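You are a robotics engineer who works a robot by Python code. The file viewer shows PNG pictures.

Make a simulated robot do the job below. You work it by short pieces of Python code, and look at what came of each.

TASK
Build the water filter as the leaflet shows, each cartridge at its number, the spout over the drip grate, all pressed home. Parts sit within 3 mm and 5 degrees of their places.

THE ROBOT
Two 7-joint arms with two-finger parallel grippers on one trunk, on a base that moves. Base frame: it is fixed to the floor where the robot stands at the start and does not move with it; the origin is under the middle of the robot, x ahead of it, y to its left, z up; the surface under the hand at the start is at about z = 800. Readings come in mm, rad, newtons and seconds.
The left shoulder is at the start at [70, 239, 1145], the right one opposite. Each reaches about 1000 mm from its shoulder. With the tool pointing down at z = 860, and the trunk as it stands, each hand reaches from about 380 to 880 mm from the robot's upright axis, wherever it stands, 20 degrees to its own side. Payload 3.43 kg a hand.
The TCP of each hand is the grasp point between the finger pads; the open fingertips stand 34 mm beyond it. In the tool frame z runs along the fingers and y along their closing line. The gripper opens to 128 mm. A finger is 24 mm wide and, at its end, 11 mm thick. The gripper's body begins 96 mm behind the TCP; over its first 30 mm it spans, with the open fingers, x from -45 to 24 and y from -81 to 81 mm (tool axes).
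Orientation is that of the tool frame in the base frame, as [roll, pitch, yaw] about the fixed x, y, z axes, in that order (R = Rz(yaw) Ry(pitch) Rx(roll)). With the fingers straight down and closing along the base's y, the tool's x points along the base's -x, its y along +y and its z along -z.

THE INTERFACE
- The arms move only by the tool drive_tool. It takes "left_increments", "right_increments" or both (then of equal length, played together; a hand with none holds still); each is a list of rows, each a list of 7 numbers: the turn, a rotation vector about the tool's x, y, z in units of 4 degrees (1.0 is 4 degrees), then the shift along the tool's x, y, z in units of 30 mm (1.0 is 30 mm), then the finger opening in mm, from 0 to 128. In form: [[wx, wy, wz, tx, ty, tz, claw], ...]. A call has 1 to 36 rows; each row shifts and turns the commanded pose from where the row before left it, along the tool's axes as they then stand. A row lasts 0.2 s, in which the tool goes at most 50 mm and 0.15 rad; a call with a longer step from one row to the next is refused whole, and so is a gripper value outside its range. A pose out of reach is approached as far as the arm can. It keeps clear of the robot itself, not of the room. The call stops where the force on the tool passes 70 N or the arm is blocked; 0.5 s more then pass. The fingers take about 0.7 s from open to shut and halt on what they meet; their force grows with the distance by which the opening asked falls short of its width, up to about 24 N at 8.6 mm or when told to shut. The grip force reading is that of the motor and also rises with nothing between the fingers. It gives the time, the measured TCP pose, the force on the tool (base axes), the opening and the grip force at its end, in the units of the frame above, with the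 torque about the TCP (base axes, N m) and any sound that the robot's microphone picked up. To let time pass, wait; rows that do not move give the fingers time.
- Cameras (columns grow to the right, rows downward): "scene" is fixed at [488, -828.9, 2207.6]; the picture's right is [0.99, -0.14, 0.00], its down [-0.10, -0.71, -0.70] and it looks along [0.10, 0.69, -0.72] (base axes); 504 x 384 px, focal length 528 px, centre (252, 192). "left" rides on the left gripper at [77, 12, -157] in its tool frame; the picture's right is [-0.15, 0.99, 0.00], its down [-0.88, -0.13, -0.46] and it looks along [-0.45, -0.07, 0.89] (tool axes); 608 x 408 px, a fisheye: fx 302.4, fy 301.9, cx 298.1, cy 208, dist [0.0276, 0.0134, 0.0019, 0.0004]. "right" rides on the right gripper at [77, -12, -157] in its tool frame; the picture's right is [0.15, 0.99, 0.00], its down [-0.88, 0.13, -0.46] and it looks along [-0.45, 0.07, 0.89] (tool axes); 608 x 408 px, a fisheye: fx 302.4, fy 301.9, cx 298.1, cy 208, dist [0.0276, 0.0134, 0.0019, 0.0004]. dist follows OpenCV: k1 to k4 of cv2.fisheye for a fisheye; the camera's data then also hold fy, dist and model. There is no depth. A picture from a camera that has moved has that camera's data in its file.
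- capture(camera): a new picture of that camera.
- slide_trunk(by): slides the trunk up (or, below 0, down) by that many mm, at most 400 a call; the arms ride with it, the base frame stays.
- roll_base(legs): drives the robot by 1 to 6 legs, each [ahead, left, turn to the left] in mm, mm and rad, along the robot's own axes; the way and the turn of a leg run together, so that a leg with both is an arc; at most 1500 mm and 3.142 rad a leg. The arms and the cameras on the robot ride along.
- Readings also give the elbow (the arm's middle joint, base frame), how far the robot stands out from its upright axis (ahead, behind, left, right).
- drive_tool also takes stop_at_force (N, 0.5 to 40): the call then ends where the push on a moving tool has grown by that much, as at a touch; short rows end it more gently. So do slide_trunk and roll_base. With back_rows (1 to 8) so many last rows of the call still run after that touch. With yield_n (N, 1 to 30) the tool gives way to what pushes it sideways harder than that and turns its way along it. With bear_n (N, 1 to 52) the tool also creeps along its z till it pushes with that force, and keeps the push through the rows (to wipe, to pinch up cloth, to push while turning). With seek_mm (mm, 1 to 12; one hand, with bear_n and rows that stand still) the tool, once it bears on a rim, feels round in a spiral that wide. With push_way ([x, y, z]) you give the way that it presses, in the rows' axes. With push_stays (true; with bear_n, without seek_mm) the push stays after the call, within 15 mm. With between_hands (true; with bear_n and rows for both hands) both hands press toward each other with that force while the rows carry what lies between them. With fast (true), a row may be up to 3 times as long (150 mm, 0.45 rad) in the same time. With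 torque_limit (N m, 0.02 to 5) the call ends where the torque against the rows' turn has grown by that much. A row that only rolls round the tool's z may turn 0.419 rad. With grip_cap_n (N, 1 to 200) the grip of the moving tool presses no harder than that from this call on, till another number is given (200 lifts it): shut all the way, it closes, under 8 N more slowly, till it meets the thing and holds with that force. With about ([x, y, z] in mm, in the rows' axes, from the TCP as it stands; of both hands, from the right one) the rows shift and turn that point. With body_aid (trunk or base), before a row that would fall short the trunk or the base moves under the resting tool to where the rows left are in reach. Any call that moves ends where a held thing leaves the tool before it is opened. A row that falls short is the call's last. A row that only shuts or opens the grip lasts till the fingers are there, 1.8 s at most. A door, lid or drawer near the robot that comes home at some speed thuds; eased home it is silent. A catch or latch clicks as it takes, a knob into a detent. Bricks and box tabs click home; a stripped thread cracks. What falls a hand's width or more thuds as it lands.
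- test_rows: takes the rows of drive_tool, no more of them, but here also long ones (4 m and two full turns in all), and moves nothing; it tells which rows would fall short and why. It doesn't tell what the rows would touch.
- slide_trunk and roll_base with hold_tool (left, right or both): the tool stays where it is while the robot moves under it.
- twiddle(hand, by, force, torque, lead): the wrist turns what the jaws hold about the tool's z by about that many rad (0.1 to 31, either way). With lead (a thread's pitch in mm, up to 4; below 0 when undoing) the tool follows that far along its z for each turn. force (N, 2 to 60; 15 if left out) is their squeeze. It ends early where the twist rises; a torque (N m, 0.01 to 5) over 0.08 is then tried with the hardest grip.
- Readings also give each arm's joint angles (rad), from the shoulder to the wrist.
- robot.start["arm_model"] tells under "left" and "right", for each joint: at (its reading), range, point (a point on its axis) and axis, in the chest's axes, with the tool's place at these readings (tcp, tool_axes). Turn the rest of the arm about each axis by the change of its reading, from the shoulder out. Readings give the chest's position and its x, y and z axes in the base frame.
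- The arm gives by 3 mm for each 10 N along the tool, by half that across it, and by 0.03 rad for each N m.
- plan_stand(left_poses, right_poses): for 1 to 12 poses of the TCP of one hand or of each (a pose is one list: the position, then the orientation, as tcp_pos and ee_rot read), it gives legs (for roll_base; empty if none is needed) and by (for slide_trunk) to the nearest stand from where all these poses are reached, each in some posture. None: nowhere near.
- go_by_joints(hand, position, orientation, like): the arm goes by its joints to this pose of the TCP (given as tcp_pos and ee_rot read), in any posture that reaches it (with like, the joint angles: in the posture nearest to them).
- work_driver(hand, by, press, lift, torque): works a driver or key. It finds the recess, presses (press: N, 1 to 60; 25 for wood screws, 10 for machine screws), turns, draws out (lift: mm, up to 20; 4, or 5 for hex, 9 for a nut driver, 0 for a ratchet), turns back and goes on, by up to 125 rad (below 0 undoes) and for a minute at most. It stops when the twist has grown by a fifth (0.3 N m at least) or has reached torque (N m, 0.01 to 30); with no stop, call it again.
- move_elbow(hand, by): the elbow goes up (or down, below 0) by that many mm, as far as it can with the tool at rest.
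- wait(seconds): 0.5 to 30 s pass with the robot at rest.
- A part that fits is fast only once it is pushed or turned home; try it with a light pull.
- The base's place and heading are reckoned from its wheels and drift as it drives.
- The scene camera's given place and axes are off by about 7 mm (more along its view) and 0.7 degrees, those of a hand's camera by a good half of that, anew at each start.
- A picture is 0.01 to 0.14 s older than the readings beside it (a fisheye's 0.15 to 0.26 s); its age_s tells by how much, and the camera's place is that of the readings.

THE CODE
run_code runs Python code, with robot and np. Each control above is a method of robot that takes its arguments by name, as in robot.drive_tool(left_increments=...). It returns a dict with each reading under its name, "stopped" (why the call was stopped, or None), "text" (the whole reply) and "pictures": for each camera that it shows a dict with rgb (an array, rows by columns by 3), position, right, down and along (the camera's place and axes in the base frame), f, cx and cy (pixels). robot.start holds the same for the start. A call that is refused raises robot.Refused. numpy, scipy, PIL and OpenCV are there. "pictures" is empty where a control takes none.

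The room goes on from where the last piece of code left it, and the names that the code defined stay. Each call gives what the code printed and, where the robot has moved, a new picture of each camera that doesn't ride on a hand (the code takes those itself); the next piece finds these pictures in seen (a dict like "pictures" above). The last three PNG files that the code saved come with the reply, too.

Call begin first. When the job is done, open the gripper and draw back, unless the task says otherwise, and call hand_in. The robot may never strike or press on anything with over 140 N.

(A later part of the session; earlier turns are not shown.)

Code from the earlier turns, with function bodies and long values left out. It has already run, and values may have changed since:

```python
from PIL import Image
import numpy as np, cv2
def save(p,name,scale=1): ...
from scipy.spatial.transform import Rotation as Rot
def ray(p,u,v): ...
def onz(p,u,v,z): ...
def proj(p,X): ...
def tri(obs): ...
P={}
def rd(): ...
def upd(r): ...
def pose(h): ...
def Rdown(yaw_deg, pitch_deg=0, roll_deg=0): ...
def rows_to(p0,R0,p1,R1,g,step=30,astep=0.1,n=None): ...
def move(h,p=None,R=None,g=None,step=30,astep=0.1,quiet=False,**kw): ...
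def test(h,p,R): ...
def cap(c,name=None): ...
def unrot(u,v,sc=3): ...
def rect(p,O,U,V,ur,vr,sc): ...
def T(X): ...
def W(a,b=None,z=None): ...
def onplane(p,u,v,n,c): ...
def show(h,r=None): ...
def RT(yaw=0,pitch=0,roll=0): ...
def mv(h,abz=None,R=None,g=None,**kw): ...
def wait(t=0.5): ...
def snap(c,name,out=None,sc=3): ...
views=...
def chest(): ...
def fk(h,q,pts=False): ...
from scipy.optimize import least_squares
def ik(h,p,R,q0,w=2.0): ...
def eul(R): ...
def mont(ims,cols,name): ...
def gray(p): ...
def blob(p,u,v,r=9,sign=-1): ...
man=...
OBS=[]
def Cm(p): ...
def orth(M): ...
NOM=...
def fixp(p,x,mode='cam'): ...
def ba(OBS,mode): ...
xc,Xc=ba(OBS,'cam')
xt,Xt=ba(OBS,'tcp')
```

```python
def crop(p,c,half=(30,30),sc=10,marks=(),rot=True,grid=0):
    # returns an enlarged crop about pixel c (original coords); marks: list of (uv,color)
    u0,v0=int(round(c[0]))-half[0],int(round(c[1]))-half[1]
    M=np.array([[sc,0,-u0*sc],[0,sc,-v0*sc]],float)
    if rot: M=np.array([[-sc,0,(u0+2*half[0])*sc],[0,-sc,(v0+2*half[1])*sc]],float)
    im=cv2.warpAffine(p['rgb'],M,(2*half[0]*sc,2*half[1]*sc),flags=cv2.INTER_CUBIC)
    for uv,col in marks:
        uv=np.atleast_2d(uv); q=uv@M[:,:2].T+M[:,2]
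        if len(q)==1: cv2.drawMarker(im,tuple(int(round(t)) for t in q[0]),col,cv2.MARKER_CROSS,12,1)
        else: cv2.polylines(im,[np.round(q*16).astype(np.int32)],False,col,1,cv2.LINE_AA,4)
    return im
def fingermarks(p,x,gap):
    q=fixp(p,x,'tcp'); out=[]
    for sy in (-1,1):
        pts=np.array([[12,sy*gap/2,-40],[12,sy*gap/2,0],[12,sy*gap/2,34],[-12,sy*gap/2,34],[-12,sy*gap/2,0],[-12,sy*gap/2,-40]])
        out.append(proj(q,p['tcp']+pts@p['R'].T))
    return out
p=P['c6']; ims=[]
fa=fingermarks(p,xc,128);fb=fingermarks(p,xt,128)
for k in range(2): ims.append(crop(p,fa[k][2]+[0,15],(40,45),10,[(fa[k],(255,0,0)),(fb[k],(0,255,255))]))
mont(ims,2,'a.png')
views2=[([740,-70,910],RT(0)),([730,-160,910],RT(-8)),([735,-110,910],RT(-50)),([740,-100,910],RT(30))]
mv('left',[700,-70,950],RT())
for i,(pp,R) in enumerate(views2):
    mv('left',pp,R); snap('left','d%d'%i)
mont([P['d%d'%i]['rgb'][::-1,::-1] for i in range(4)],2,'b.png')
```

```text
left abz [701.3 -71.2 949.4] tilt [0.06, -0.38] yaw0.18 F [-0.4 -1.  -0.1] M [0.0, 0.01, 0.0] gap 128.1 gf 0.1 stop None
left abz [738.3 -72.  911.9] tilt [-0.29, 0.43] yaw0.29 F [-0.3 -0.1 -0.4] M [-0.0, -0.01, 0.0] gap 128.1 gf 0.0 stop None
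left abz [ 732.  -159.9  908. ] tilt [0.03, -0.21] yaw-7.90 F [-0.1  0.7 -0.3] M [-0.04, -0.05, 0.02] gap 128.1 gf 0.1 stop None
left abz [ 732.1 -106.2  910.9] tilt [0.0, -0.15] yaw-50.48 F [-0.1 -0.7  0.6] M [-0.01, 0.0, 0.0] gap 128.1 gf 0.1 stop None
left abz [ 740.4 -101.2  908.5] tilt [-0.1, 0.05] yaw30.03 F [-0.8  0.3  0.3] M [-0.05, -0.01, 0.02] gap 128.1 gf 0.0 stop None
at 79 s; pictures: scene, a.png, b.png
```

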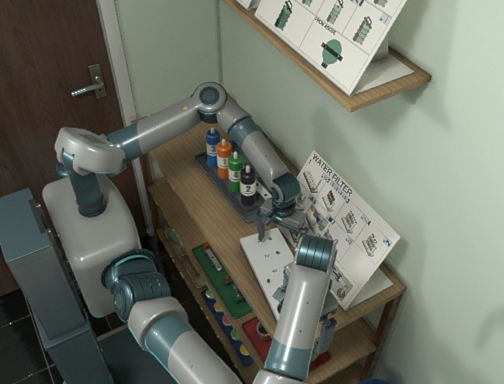

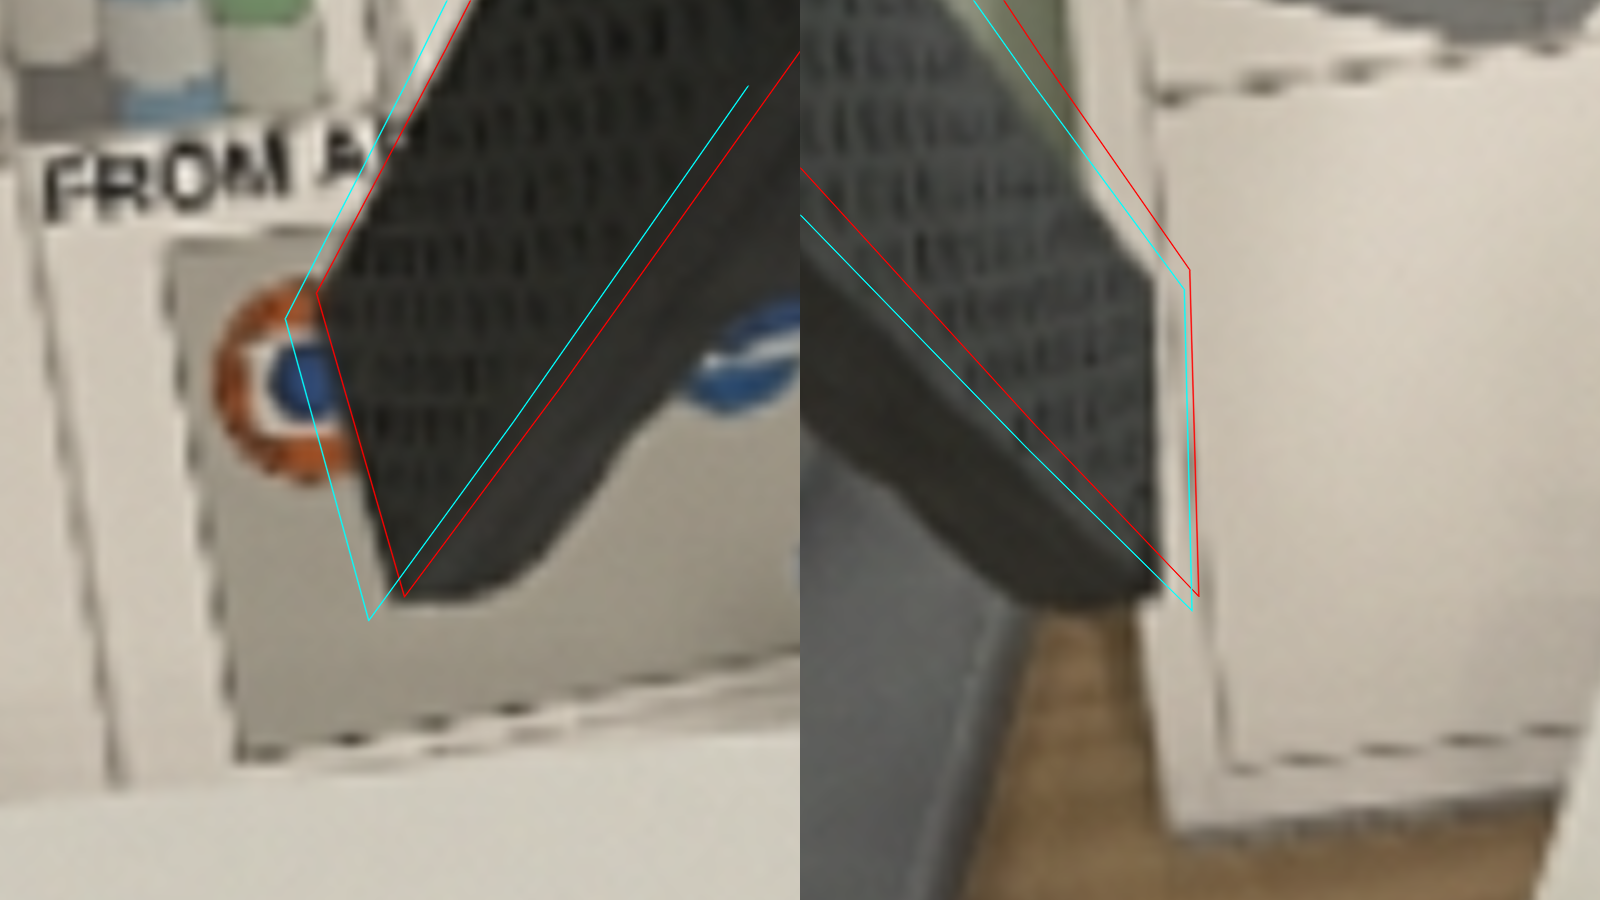

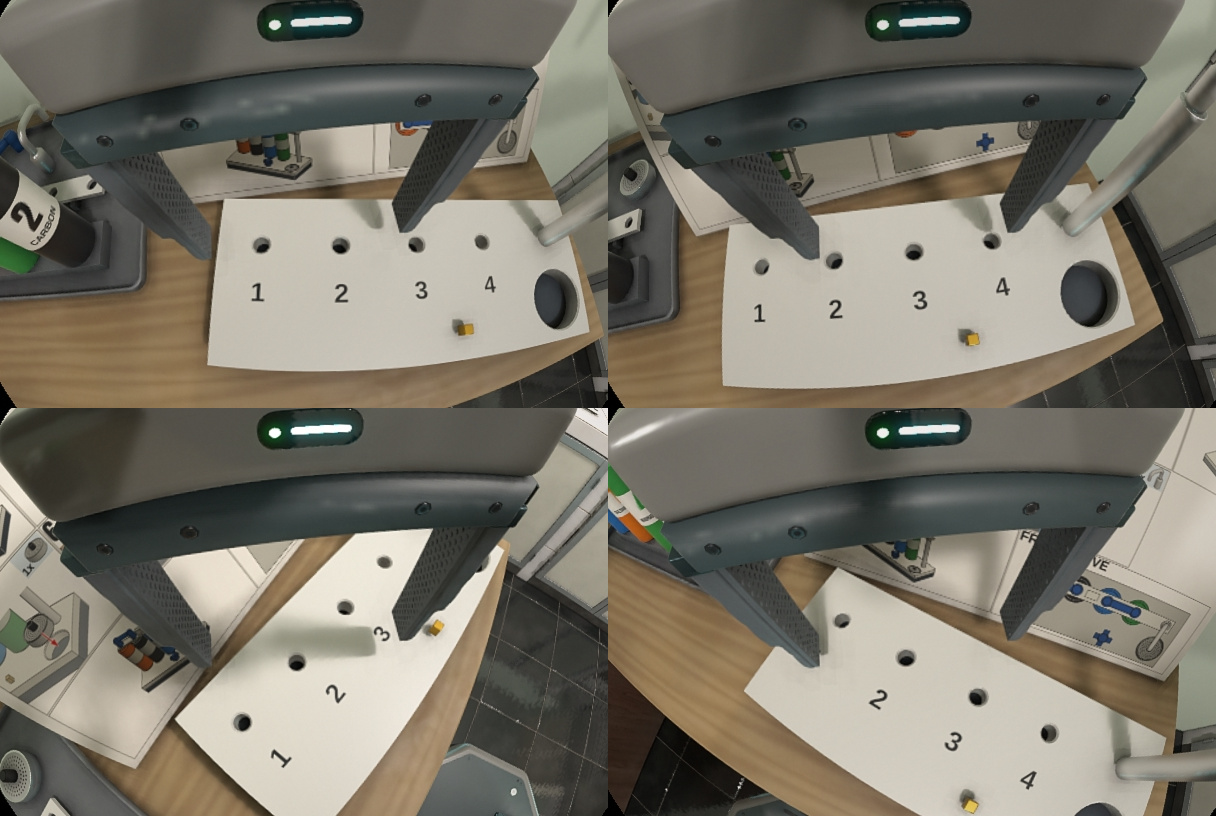

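```python
FT=[(np.array([12,-64,34.]),fa[0][2]+np.array([405-398,596-598])/10),(np.array([-12,-64,34.]),fa[0][3]+np.array([317-320,293-300])/10),
    (np.array([12,64,34.]),fa[1][2]+np.array([1199-1160,596-598])/10),(np.array([-12,64,34.]),fa[1][3]+np.array([1190-1152,269-285])/10)]
skip={('d2',6),('d2',7),('d2',3),('d3',4)}
OBS=[o for o in OBS if o[0][0]=='c']
for i in range(4):
    n='d%d'%i
    for j in range(8):
        if (n,j) in skip: continue
        uv=proj(fixp(P[n],xc),Xc[j]); b=blob(P[n],*uv,r=15 if j>3 else 13)
        if b and np.linalg.norm(uv-b)<5: OBS.append((n,j,b))
        else: print('miss',n,j)
def ba(OBS,mode,ft=FT,wf=1.0,cam='left'):
    ids=sorted(set(o[1] for o in OBS)); names=sorted(set(o[0] for o in OBS))
    X0=np.array([tri([(P[n],*b) for n,jj,b in OBS if jj==j])[0] for j in ids])
    grp={n:([ids.index(o[1]) for o in OBS if o[0]==n],np.array([o[2] for o in OBS if o[0]==n])) for n in names}
    p6=P[names[0]]
    def ff(x): return np.concatenate([proj(fixp(p6,x[:6],'tcp'),p6['tcp']+p6['R']@a)-b for a,b in ft]) if ft else np.zeros(0)
    nv=len(names)
    def f(x):
        d=x[6:6+6*nv].reshape(-1,6); X=x[6+6*nv:].reshape(-1,3)
        return np.r_[np.concatenate([(proj(fixp(P[n],x[:6]+d[k],mode),X[grp[n][0]])-grp[n][1]).ravel()/0.25 for k,n in enumerate(names)]),x[:3]/4,x[3:6]/0.5,wf*ff(x),(d/[.5,.5,.5,.06,.06,.06]).ravel()]
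    s=least_squares(f,np.r_[np.zeros(6+6*nv),X0.ravel()])
    X=s.x[6+6*nv:].reshape(-1,3)
    print(mode,np.round(s.x[:6],2).tolist(),'cost',s.cost,'fingers',ff(s.x))
    for n in names: print(' ',n,np.round((proj(fixp(P[n],s.x[:6],mode),X[grp[n][0]])-grp[n][1]).mean(0),1).tolist(),end='')
    print(); print(T(X).round(1).tolist())
    return s.x[:6],dict(zip(ids,X))
xc,Xc=ba(OBS,'cam'); xt,Xt=ba(OBS,'tcp')
mv('left',[700,-70,1100],RT())
```

```text
cam [-3.45, 2.6, 4.24, -0.09, -0.08, -0.04] cost 38.313387261993924 fingers [-0.1 -0.6  1.   0.5 -0.5 -0.8 -0.6  1. ]
  c0 [-0.7, -0.1]  c1 [0.0, 0.2]  c2 [0.3, 0.6]  c3 [0.9, 0.1]  c4 [-0.6, -0.0]  c5 [0.3, -0.8]  c6 [0.3, 0.1]  d0 [-0.7, -0.1]  d1 [1.1, -0.9]  d2 [-1.8, -0.5]  d3 [0.5, 1.4]
[[744.7, -38.3, 843.3], [735.8, -99.3, 842.0], [726.3, -160.3, 842.9], [717.2, -221.3, 843.0], [707.2, -32.0, 844.3], [698.3, -93.2, 844.3], [689.3, -154.6, 844.3], [680.1, -215.7, 844.2]]
tcp [-3.6, 3.61, 3.0, 0.13, -0.01, -0.19] cost 38.02620781639767 fingers [ 0.4 -1.   1.3 -0.  -1.2 -0.6 -1.3  1. ]
  c0 [-0.9, 0.4]  c1 [0.3, 0.1]  c2 [-0.3, -0.1]  c3 [0.2, -0.1]  c4 [0.2, 0.3]  c5 [0.1, -1.0]  c6 [-0.7, 0.1]  d0 [1.1, 0.2]  d1 [0.9, -1.1]  d2 [0.2, 1.3]  d3 [-0.5, 0.4]
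[[743.8, -36.9, 844.3], [735.1, -97.8, 842.9], [725.7, -158.8, 843.7], [716.7, -219.7, 843.8], [706.3, -30.7, 845.5], [697.6, -91.8, 845.4], [688.8, -153.1, 845.4], [679.6, -214.2, 845.1]]
left abz [ 701.3  -71.2 1100.6] tilt [0.23, -0.09] yaw0.01 F [-0.7  0.2 -0.1] M [0.02, 0.03, 0.0] gap 128.1 gf 0.0 stop None
at 81 s; pictures: scene
```

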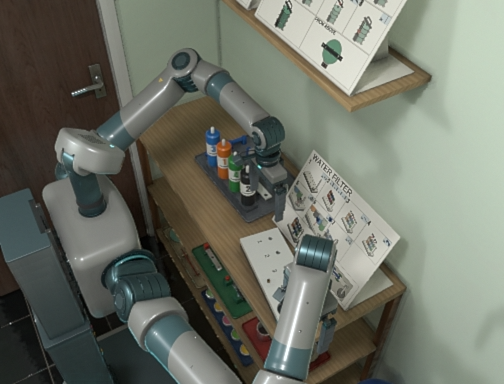

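```python
def fixp(p,x,mode='avg'):
    q=dict(p)
    C1=orth(Cm(p)); pos1=p['position']
    C2=p['R']@NOM[p['cam']][1]; pos2=p['tcp']+p['R']@NOM[p['cam']][0]
    C,pos={'cam':(C1,pos1),'tcp':(C2,pos2),'avg':(orth(C1+C2),(pos1+pos2)/2)}[mode]
    q['Rb']=C@NOM[p['cam']][1].T; q['tcpb']=pos-q['Rb']@NOM[p['cam']][0]
    q['position']=pos+C@x[:3]; C=C@Rot.from_rotvec(np.radians(x[3:6])).as_matrix()
    q['right'],q['down'],q['along']=C.T
    return q
xa,Xa=ba(OBS,'avg')
CAL={'left':xa}
def Q(n): return fixp(P[n],CAL[P[n]['cam']])
def tri3(*obs,sc=3):
    X,res=tri([(Q(n),*unrot(u,v,sc)) for n,u,v in obs]); return T(X),np.array(res).ravel()
for nm,(a,b) in dict(blue=((768,1020),(320,1052)),orange=((1044,970),(541,1042)),green=((1300,906),(810,1010)),black=((1505,838),(1085,957)),
   bh5=((773,879),(494,916)),bh4=((926,855),(630,902)),bh3=((1049,830),(751,884)),bh2=((1168,804),(877,862)),bh1=((1278,777),(1002,840)),
   l1a=((670,705),(417,748)),l1b=((674,833),(408,862)),l2b=((812,725),(534,770)),sp=((1052,572),(754,620))).items():
    print(nm,*tri3(('t1',*a),('t2',*b)))
views3=[([770,130,1090],RT(-90)),([770,270,1090],RT(-90)),([770,400,1090],RT(-90)),([790,480,1060],RT(-60))]
for i,(pp,R) in enumerate(views3): print(test('left',W(pp),R))
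```

```text
avg [-3.52, 3.11, 3.62, 0.02, -0.05, -0.12] cost 30.01666478465557 fingers [ 0.2 -0.8  1.1  0.2 -0.8 -0.7 -0.9  1. ]
  c0 [-0.8, 0.2]  c1 [0.2, 0.1]  c2 [0.0, 0.3]  c3 [0.6, -0.0]  c4 [-0.2, 0.1]  c5 [0.2, -0.9]  c6 [-0.2, 0.1]  d0 [0.2, 0.1]  d1 [1.0, -1.0]  d2 [-0.8, 0.4]  d3 [-0.0, 0.9]
[[744.2, -37.6, 843.8], [735.4, -98.6, 842.5], [726.0, -159.6, 843.3], [716.9, -220.5, 843.4], [706.7, -31.4, 844.9], [698.0, -92.5, 844.9], [689.1, -153.9, 844.8], [679.9, -214.9, 844.7]]
blue [761.4 399.9 993.2] [-0.1 -0.5  0.   0.4]
orange [764.7 321.5 992.6] [-0.2 -0.8  0.1  0.8]
green [768.1 240.9 990.5] [-0.1 -0.4  0.1  0.4]
black [771.5 161.4 991.1] [-0.1 -0.5  0.1  0.6]
bh5 [833.8 419.5 818.7] [-0.  -0.2  0.   0.2]
bh4 [835.8 344.8 820. ] [-0.  -0.2  0.   0.2]
bh3 [839.2 283.6 818.3] [-0.  -0.3  0.   0.3]
bh2 [842.3 221.4 817.6] [-0.  -0.1  0.   0.1]
bh1 [844.5 159.8 818.9] [-0.1 -0.4  0.1  0.4]
l1a [926.  463.6 829.1] [-0.1 -0.4  0.1  0.4]
l1b [860.6 464.2 830.8] [ 0.1  0.9 -0.1 -0.8]
l2b [906.3 391.7 829.8] [-0.  -0.1  0.   0.1]
sp [957.1 264.7 864.3] [ 0.1  0.4 -0.1 -0.4]
every row is in reach
every row is in reach
every row is in reach
every row is in reach
at 81 s; pictures: scene
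```

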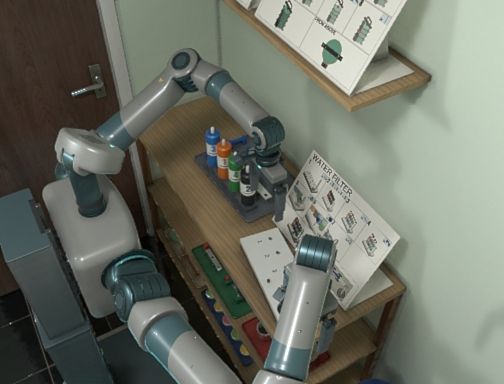

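```python
for i,(pp,R) in enumerate(views3):
    mv('left',pp,R); snap('left','u%d'%i)
def big(n,sc=3): return cv2.resize(P[n]['rgb'][::-1,::-1],None,fx=sc,fy=sc,interpolation=cv2.INTER_CUBIC)
Image.fromarray(big('u1')).save('a.png');Image.fromarray(big('u2')).save('b.png');Image.fromarray(big('u3')).save('c.png')
```

```text
left abz [ 768.2  131.6 1088.3] tilt [-0.26, -0.23] yaw-90.07 F [ 0.2 -0.3 -0.3] M [0.01, 0.04, 0.02] gap 128.1 gf 0.0 stop None
left abz [ 771.5  267.7 1089.4] tilt [0.03, 0.11] yaw-89.90 F [-0.1  0.3 -0.1] M [0.0, 0.01, -0.02] gap 128.1 gf 0.0 stop None
left abz [ 770.3  402.3 1089.2] tilt [0.03, -0.17] yaw-90.36 F [-0.4  0.1  0.2] M [0.01, -0.01, 0.0] gap 128.1 gf 0.0 stop None
left abz [ 790.7  478.6 1063.2] tilt [-0.02, -0.14] yaw-59.88 F [0.6 0.1 0.4] M [0.05, -0.01, 0.0] gap 128.1 gf 0.1 stop None
at 92 s; pictures: scene, a.png, b.png, c.png
```

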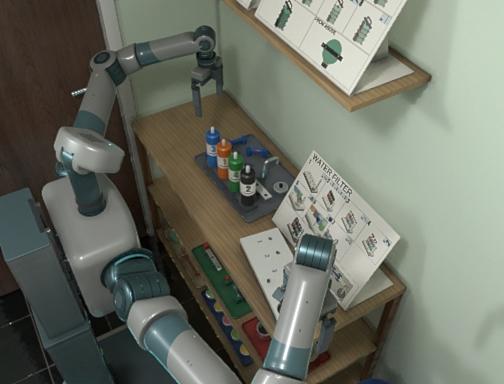

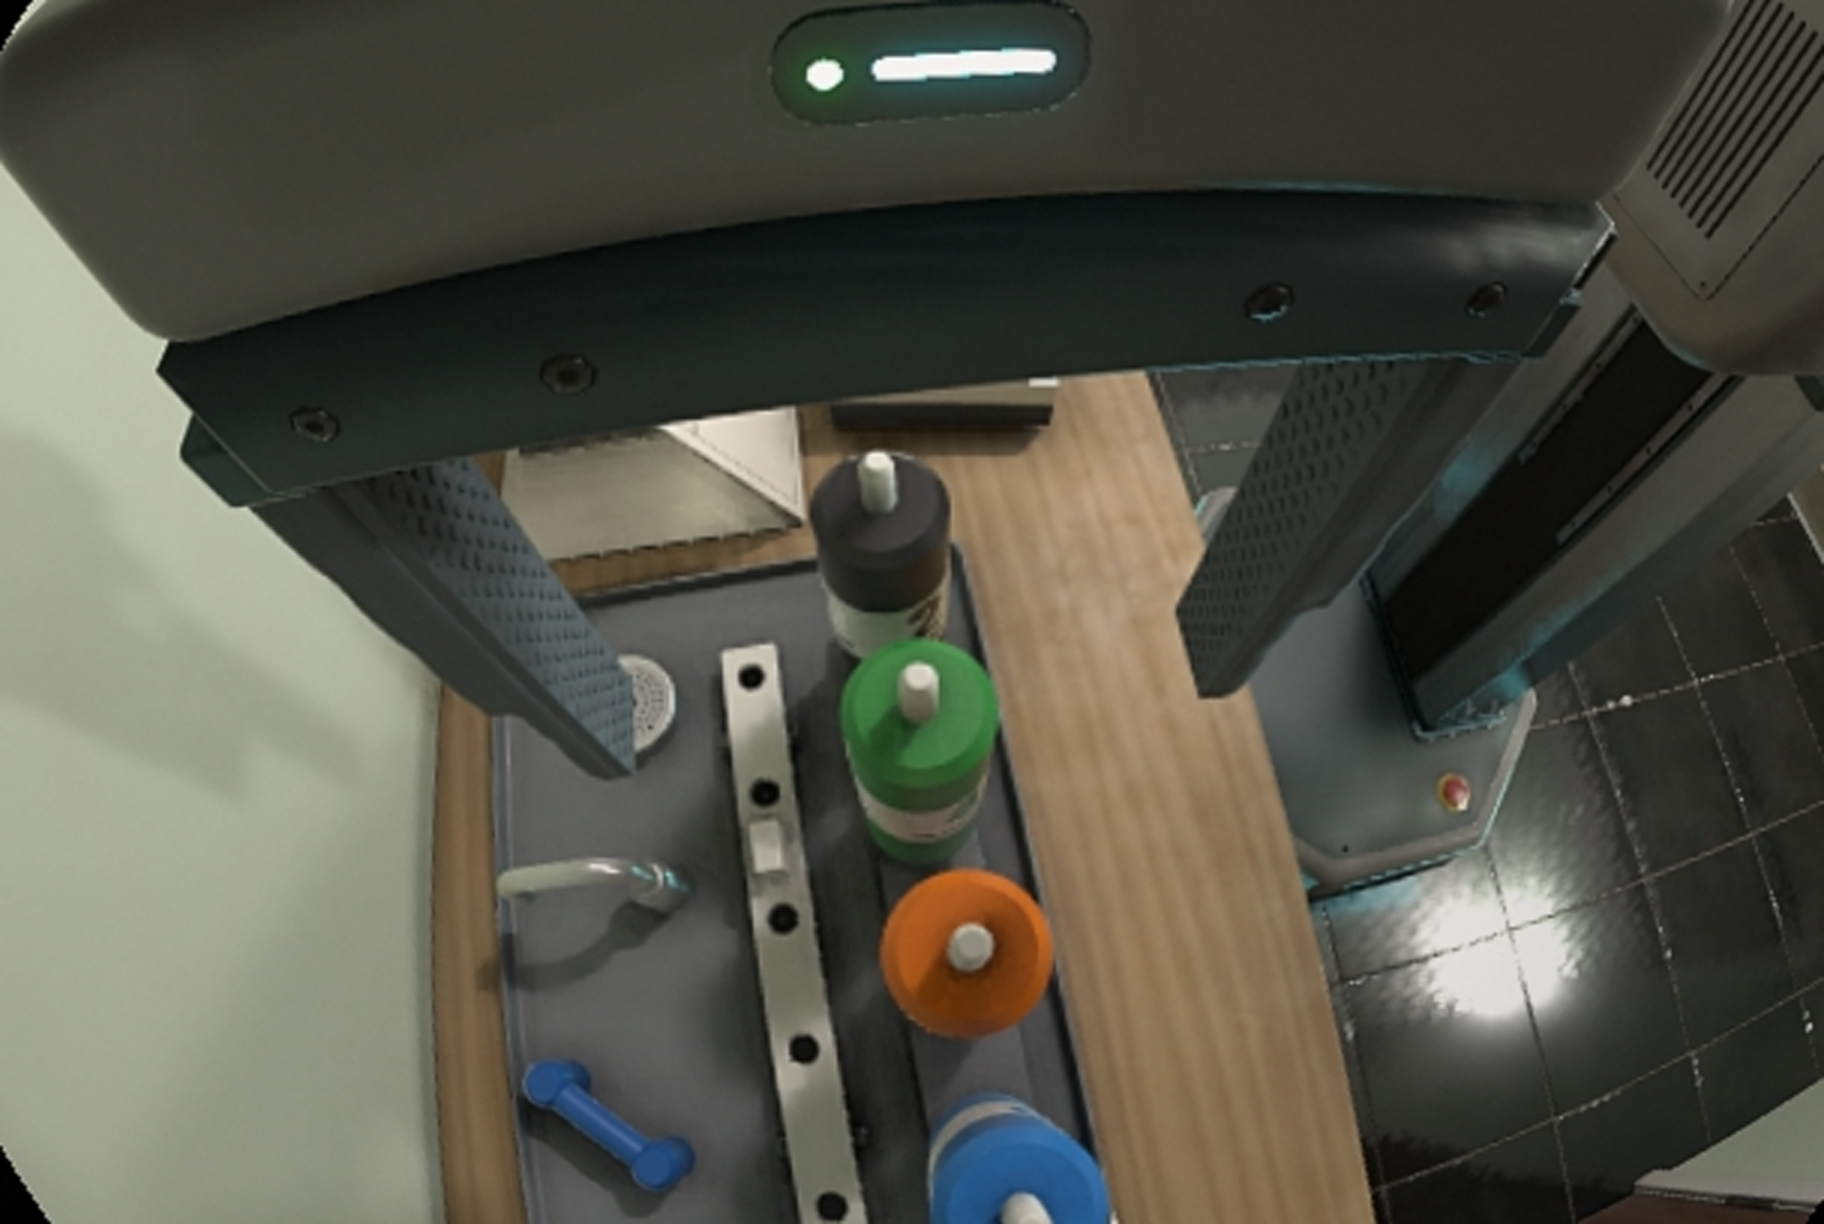

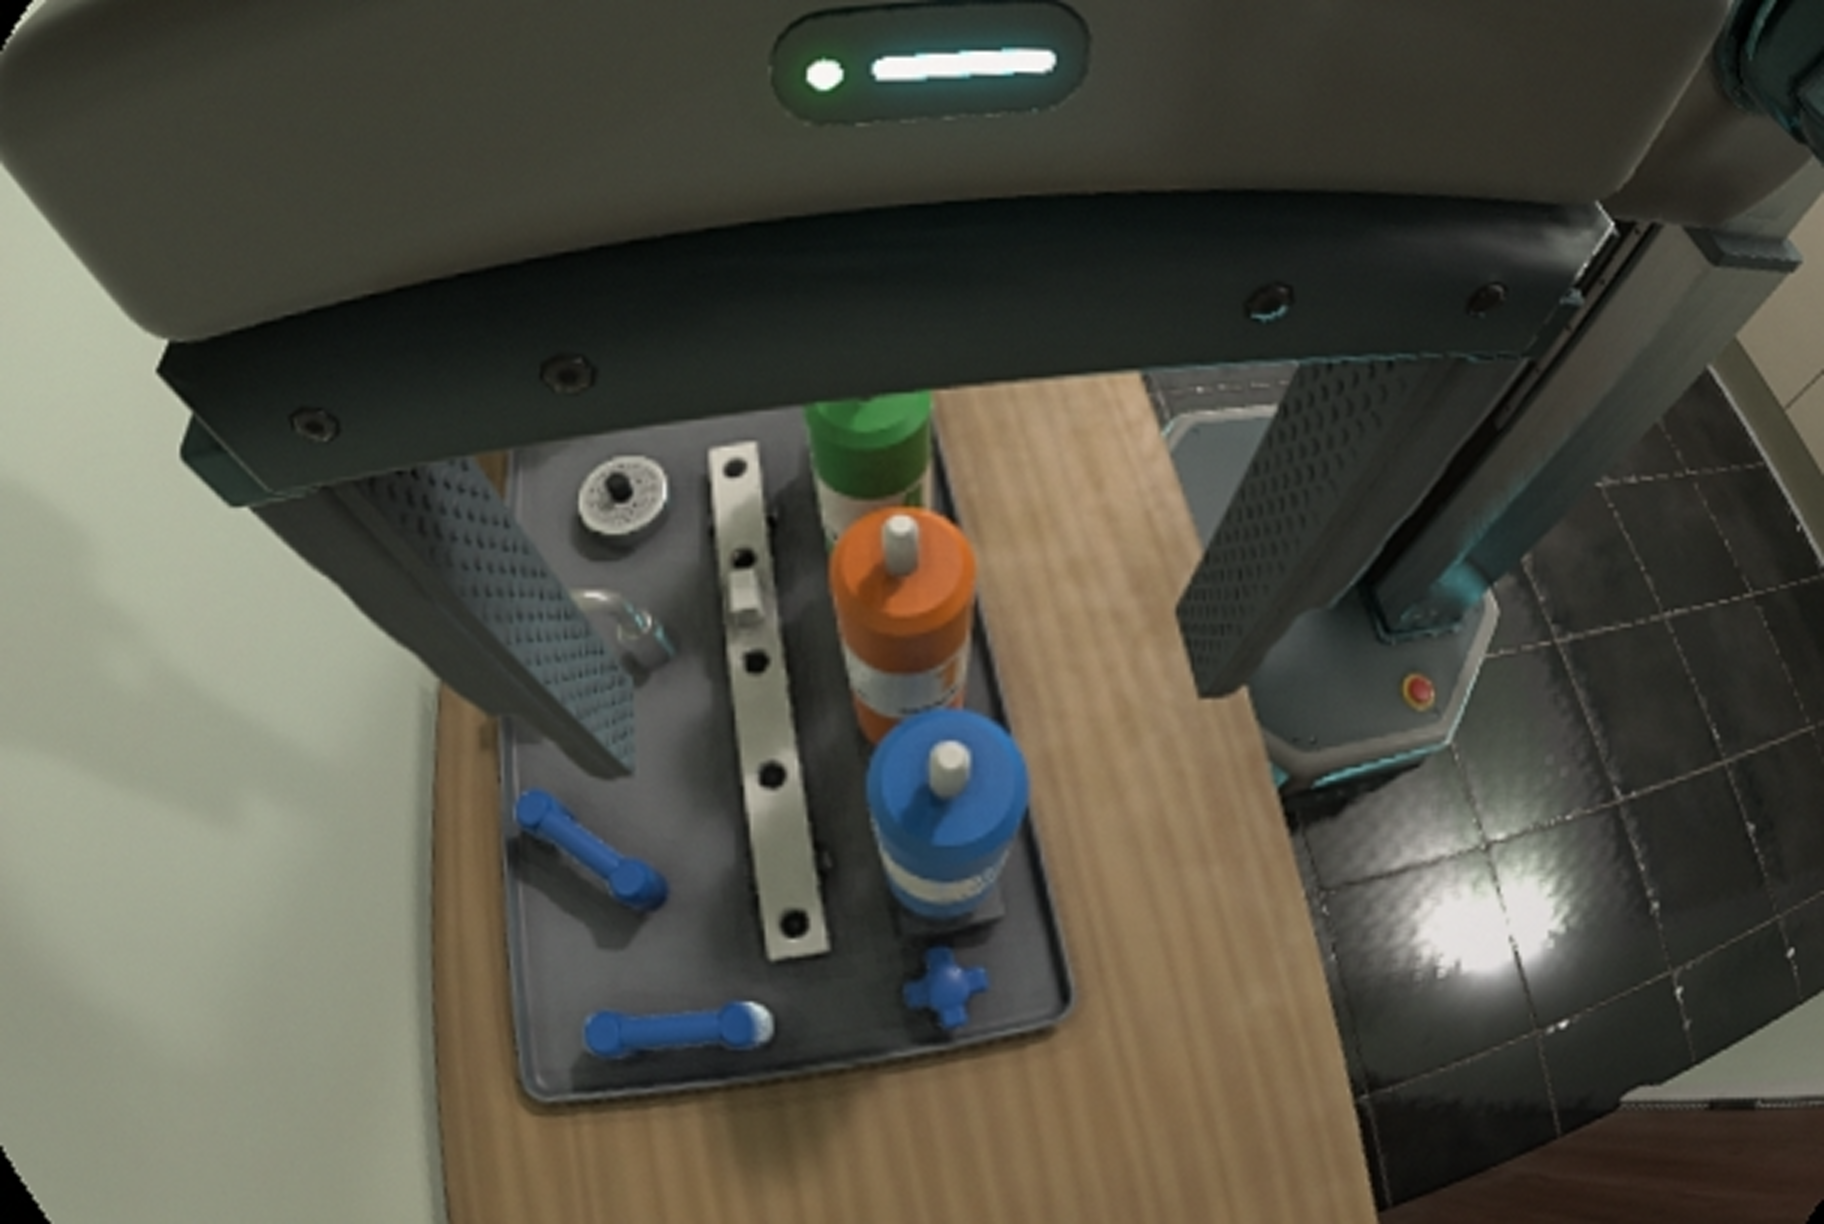

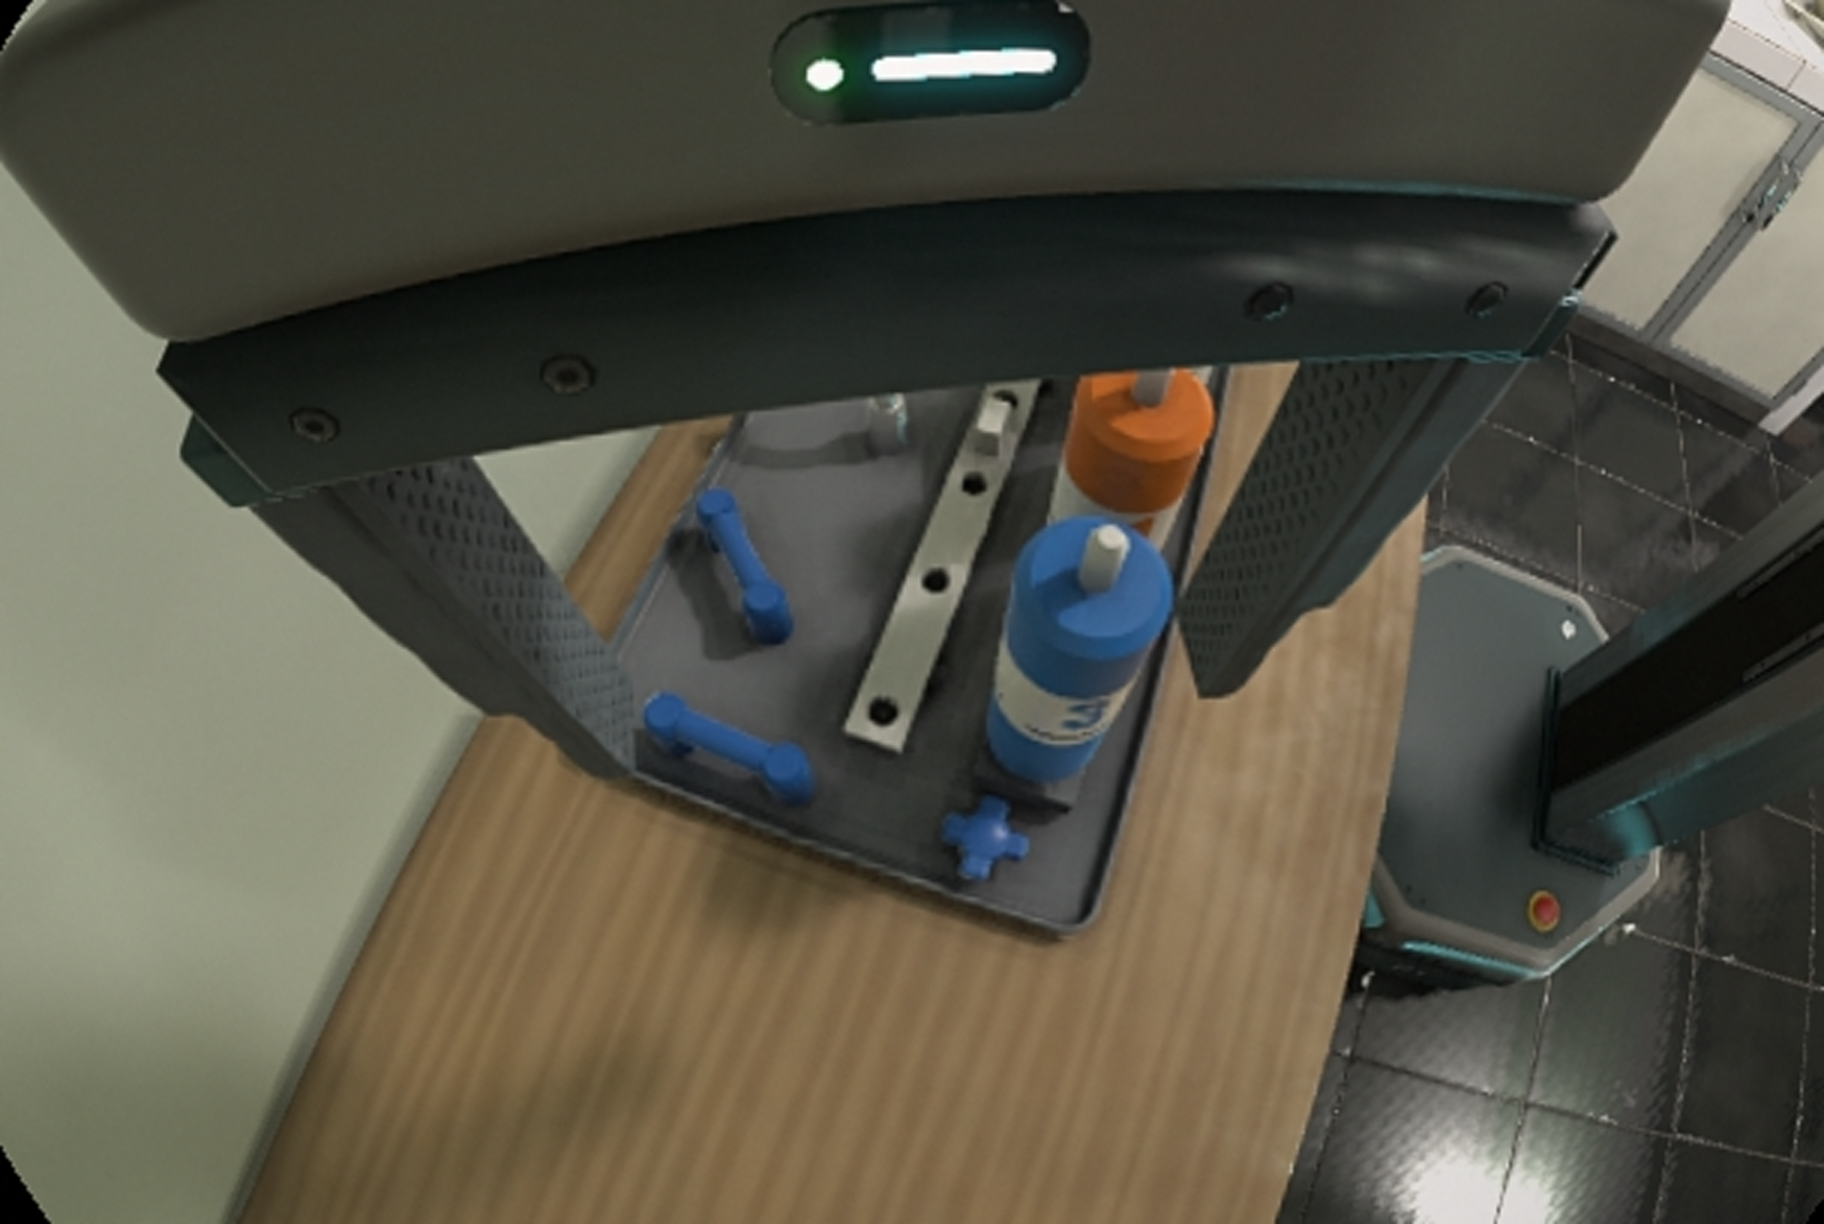

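```python
C={}
C['blue']=tri3(('t1',768,1020),('t2',316,1052),('u2',950,757),('u3',1109,541))
C['orange']=tri3(('t1',1044,970),('t2',539,1042),('u1',970,944),('u2',900,526))
C['green']=tri3(('t1',1302,906),('t2',810,1010),('u1',918,678))
C['black']=tri3(('t1',1507,838),('t2',1086,957),('u1',877,462))
for k,v in C.items(): print(k,*v)
def circ(c,r,n=48):
    t=np.linspace(0,2*np.pi,n+1); return W(c)+r*np.c_[np.cos(t),np.sin(t),0*t]
def overlay(n,curves,sc=3,c=None,half=None):
    q=Q(n); marks=[(proj(q,X),col) for X,col in curves]
    if c is None: return crop(q,(304,204),(304,204),sc,marks)
    return crop(q,proj(q,W(c)),half,sc,marks)
def cart(c,ztop,zs=(0,-25,-31,-168),rs=(4.5,19,25,25),col=(255,255,0)):
    return [(circ([c[0],c[1],ztop+z],r),col) for z,r in zip(zs,rs)]
cv=sum([cart(C[k][0],992) for k in C],[])
Image.fromarray(overlay('c6',cv,7,[768,200,910],(90,90))).save('a.png')
Image.fromarray(overlay('u2',cv,7,[765,350,950],(90,90))).save('b.png')
```

```text
blue [760.8 400.8 993.2] [ 0.8 -1.3 -0.6 -0.2  0.8 -0.4  0.2  0.9]
orange [764.3 321.4 994.3] [-0.6 -1.1  0.   0.3 -0.1 -0.6  0.8  0. ]
green [767.6 240.8 992.2] [-0.4 -0.5  0.1 -0.   0.6 -0.2]
black [770.9 161.6 993.3] [-0.7 -0.6  0.2  0.   0.7 -0.4]
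at 92 s; pictures: a.png, b.png
```

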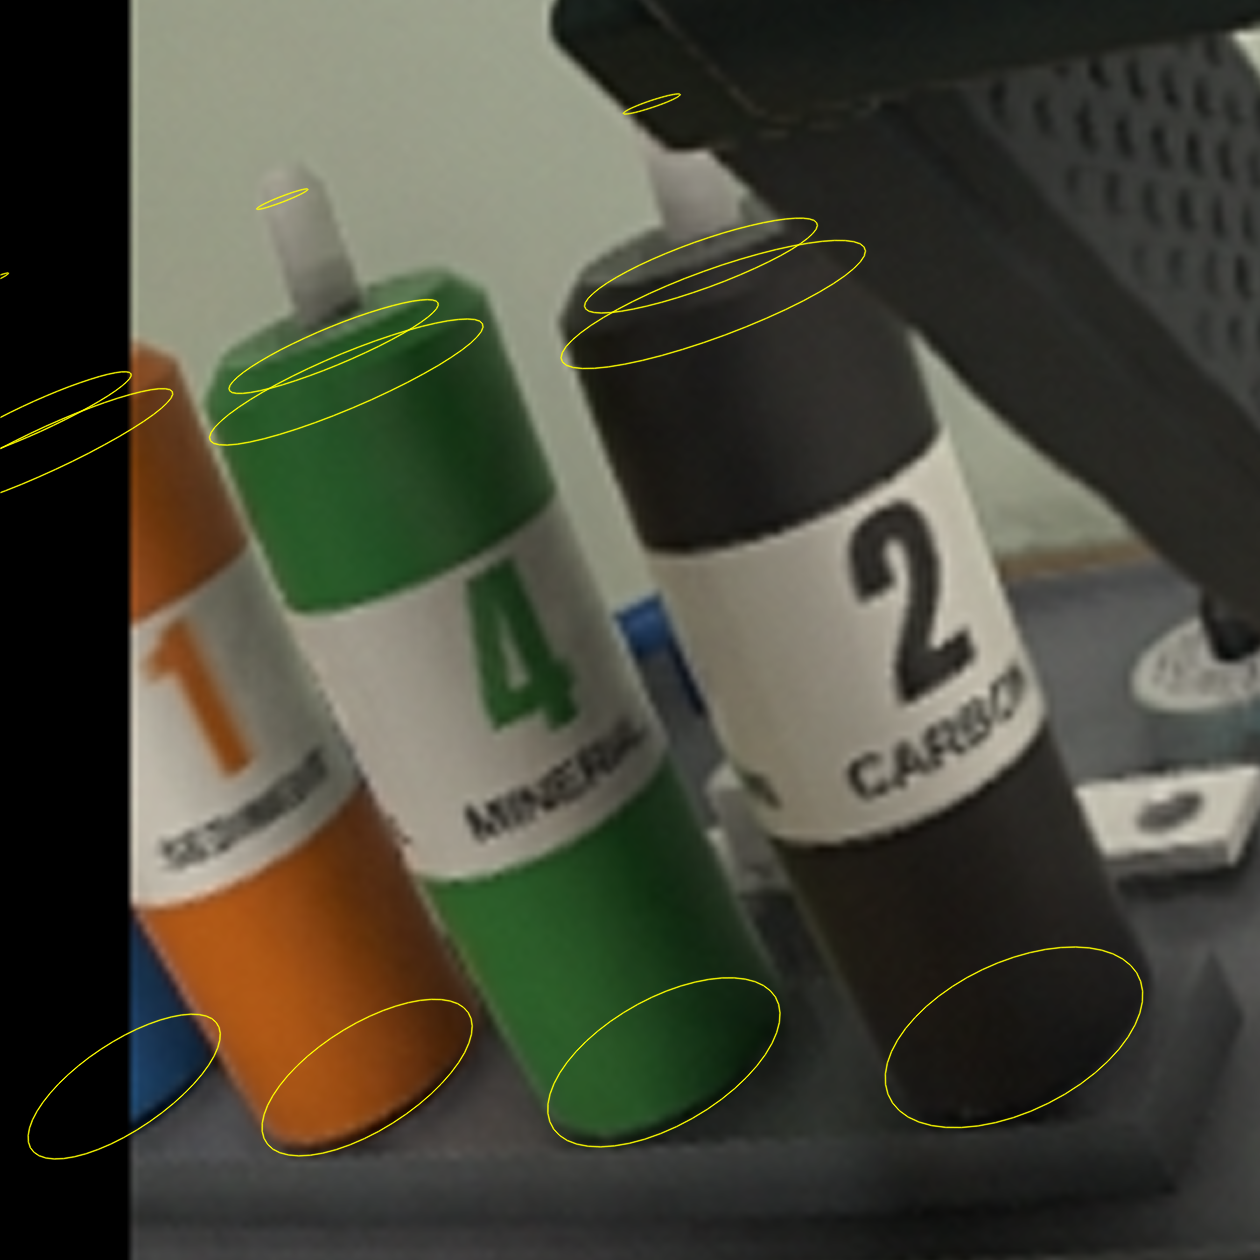

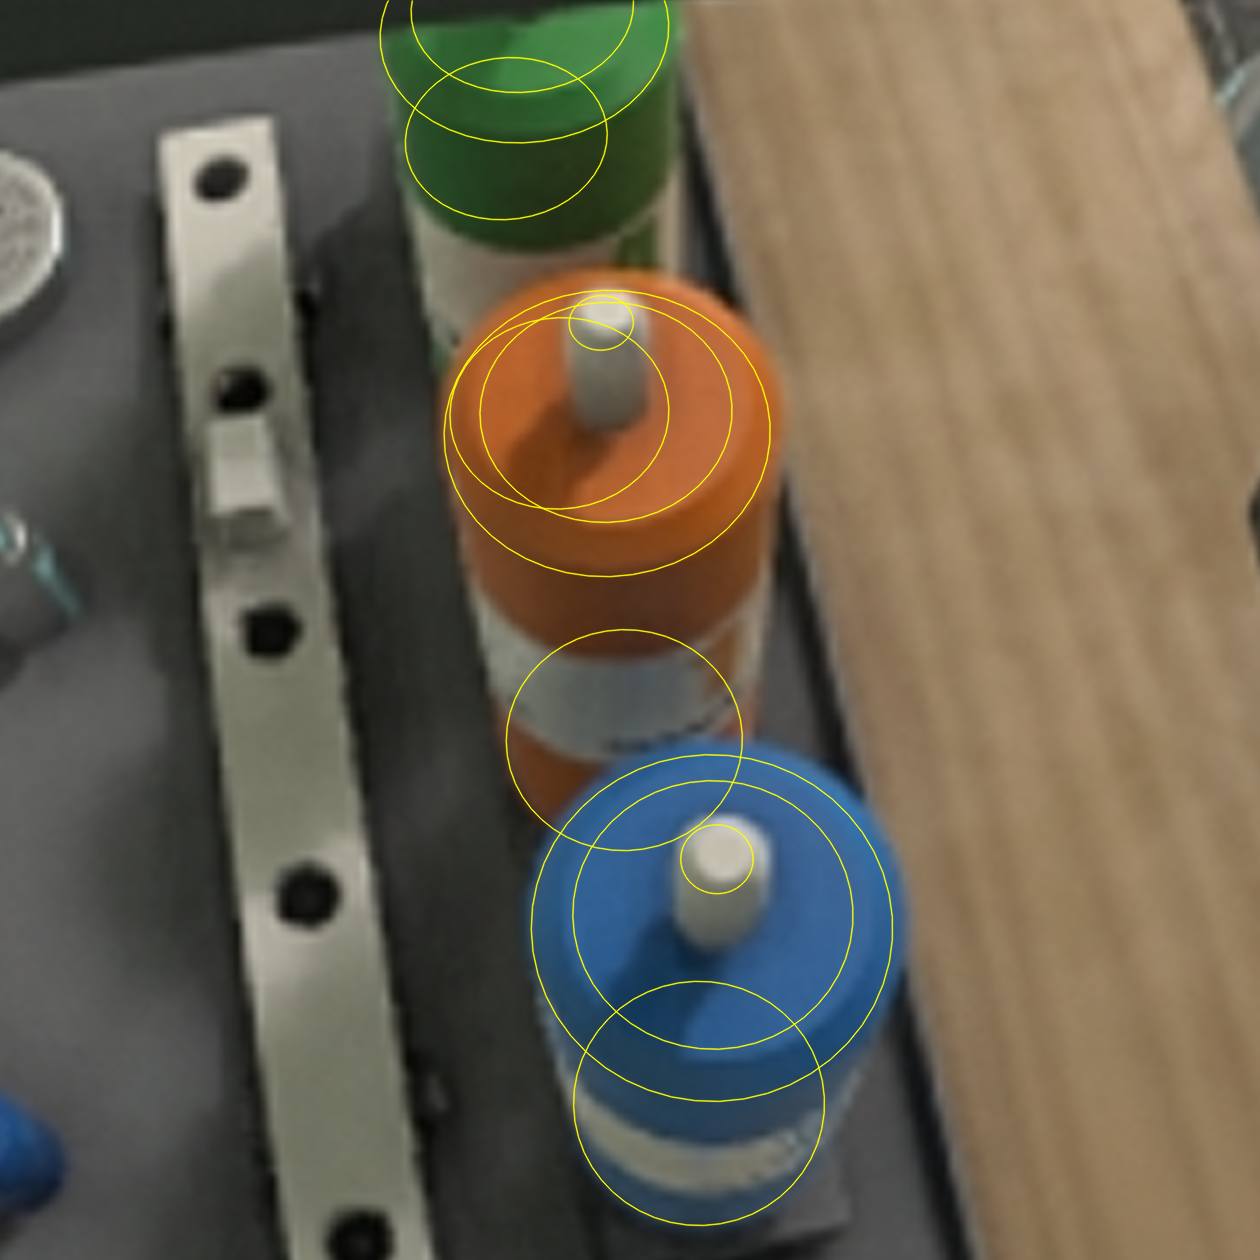

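```python
Robs=RT(50,58)
print(test('right',W(600,-360,945),Robs))
print(ik('right',W(600,-360,945),Robs,np.array(rd()['right_joint angles'])))
print(test('right',W(590,-400,1100),Robs))
```

```text
every row is in reach
(array([ 1.3,  1.8, -1.6,  2.4,  2.1, -0.4, -0.8]), np.float64(0.01593094137966553))
every row is in reach
at 92 s; pictures: scene
```

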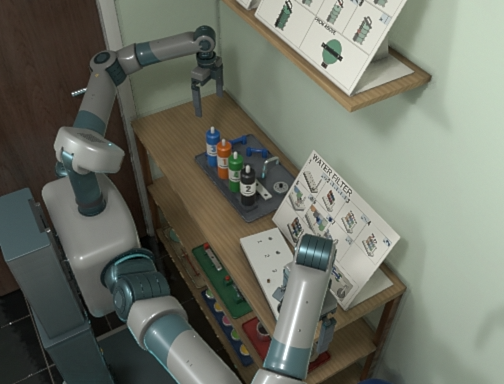

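```python
r0=P['right0']
print([T(onz(r0,u/2,v/2,0)) for u,v in [(222,455),(160,322),(112,165)]])
q,_=ik('right',W(600,-360,945),Robs,np.array(rd()['right_joint angles'])); print([T(o) for o in fk('right',q,True)[2]])
mv('right',[590,-400,1100],Robs); print(T(np.array(rd()['right_elbow'])),rd()['right_joint angles'])
mv('right',[600,-360,945],Robs); print(T(np.array(rd()['right_elbow'])),rd()['right_joint angles'])
p=snap('right','r0','a.png')
```

```text
[array([ 1008.3, -1272.1,     0. ]), array([  613.7, -1265.1,     0. ]), array([  204.3, -1225.4,     0. ])]
[array([ 257.3, -165.1, 1145.9]), array([ 257.4, -241.2, 1145.7]), array([ 226.5, -365.6, 1155.1]), array([ 184.5, -664.1, 1166.6]), array([ 287.4, -634.6, 1131.8]), array([ 471.4, -513.3, 1070.1]), array([ 501.4, -477.6, 1041. ])]
right abz [ 590.4 -403.2 1099. ] tilt [31.28, 37.41] yaw50.03 F [-0.6 -0.1  0.2] M [-0.04, 0.01, 0.0] gap 128.3 gf 0.1 stop None
[ 195.9 -646.8 1028.3] [2.571, 1.953, -1.997, 2.292, 2.053, -1.229, -0.363]
right abz [ 599.9 -359.2  943.5] tilt [31.18, 37.18] yaw49.99 F [ 0.9 -0.2  0. ] M [-0.01, -0.02, 0.01] gap 128.3 gf 0.1 stop None
[ 159.4 -633.3 1011.4] [2.374, 2.025, -2.361, 2.384, 1.775, -0.855, -0.536]
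at 98 s; pictures: scene, a.png
```

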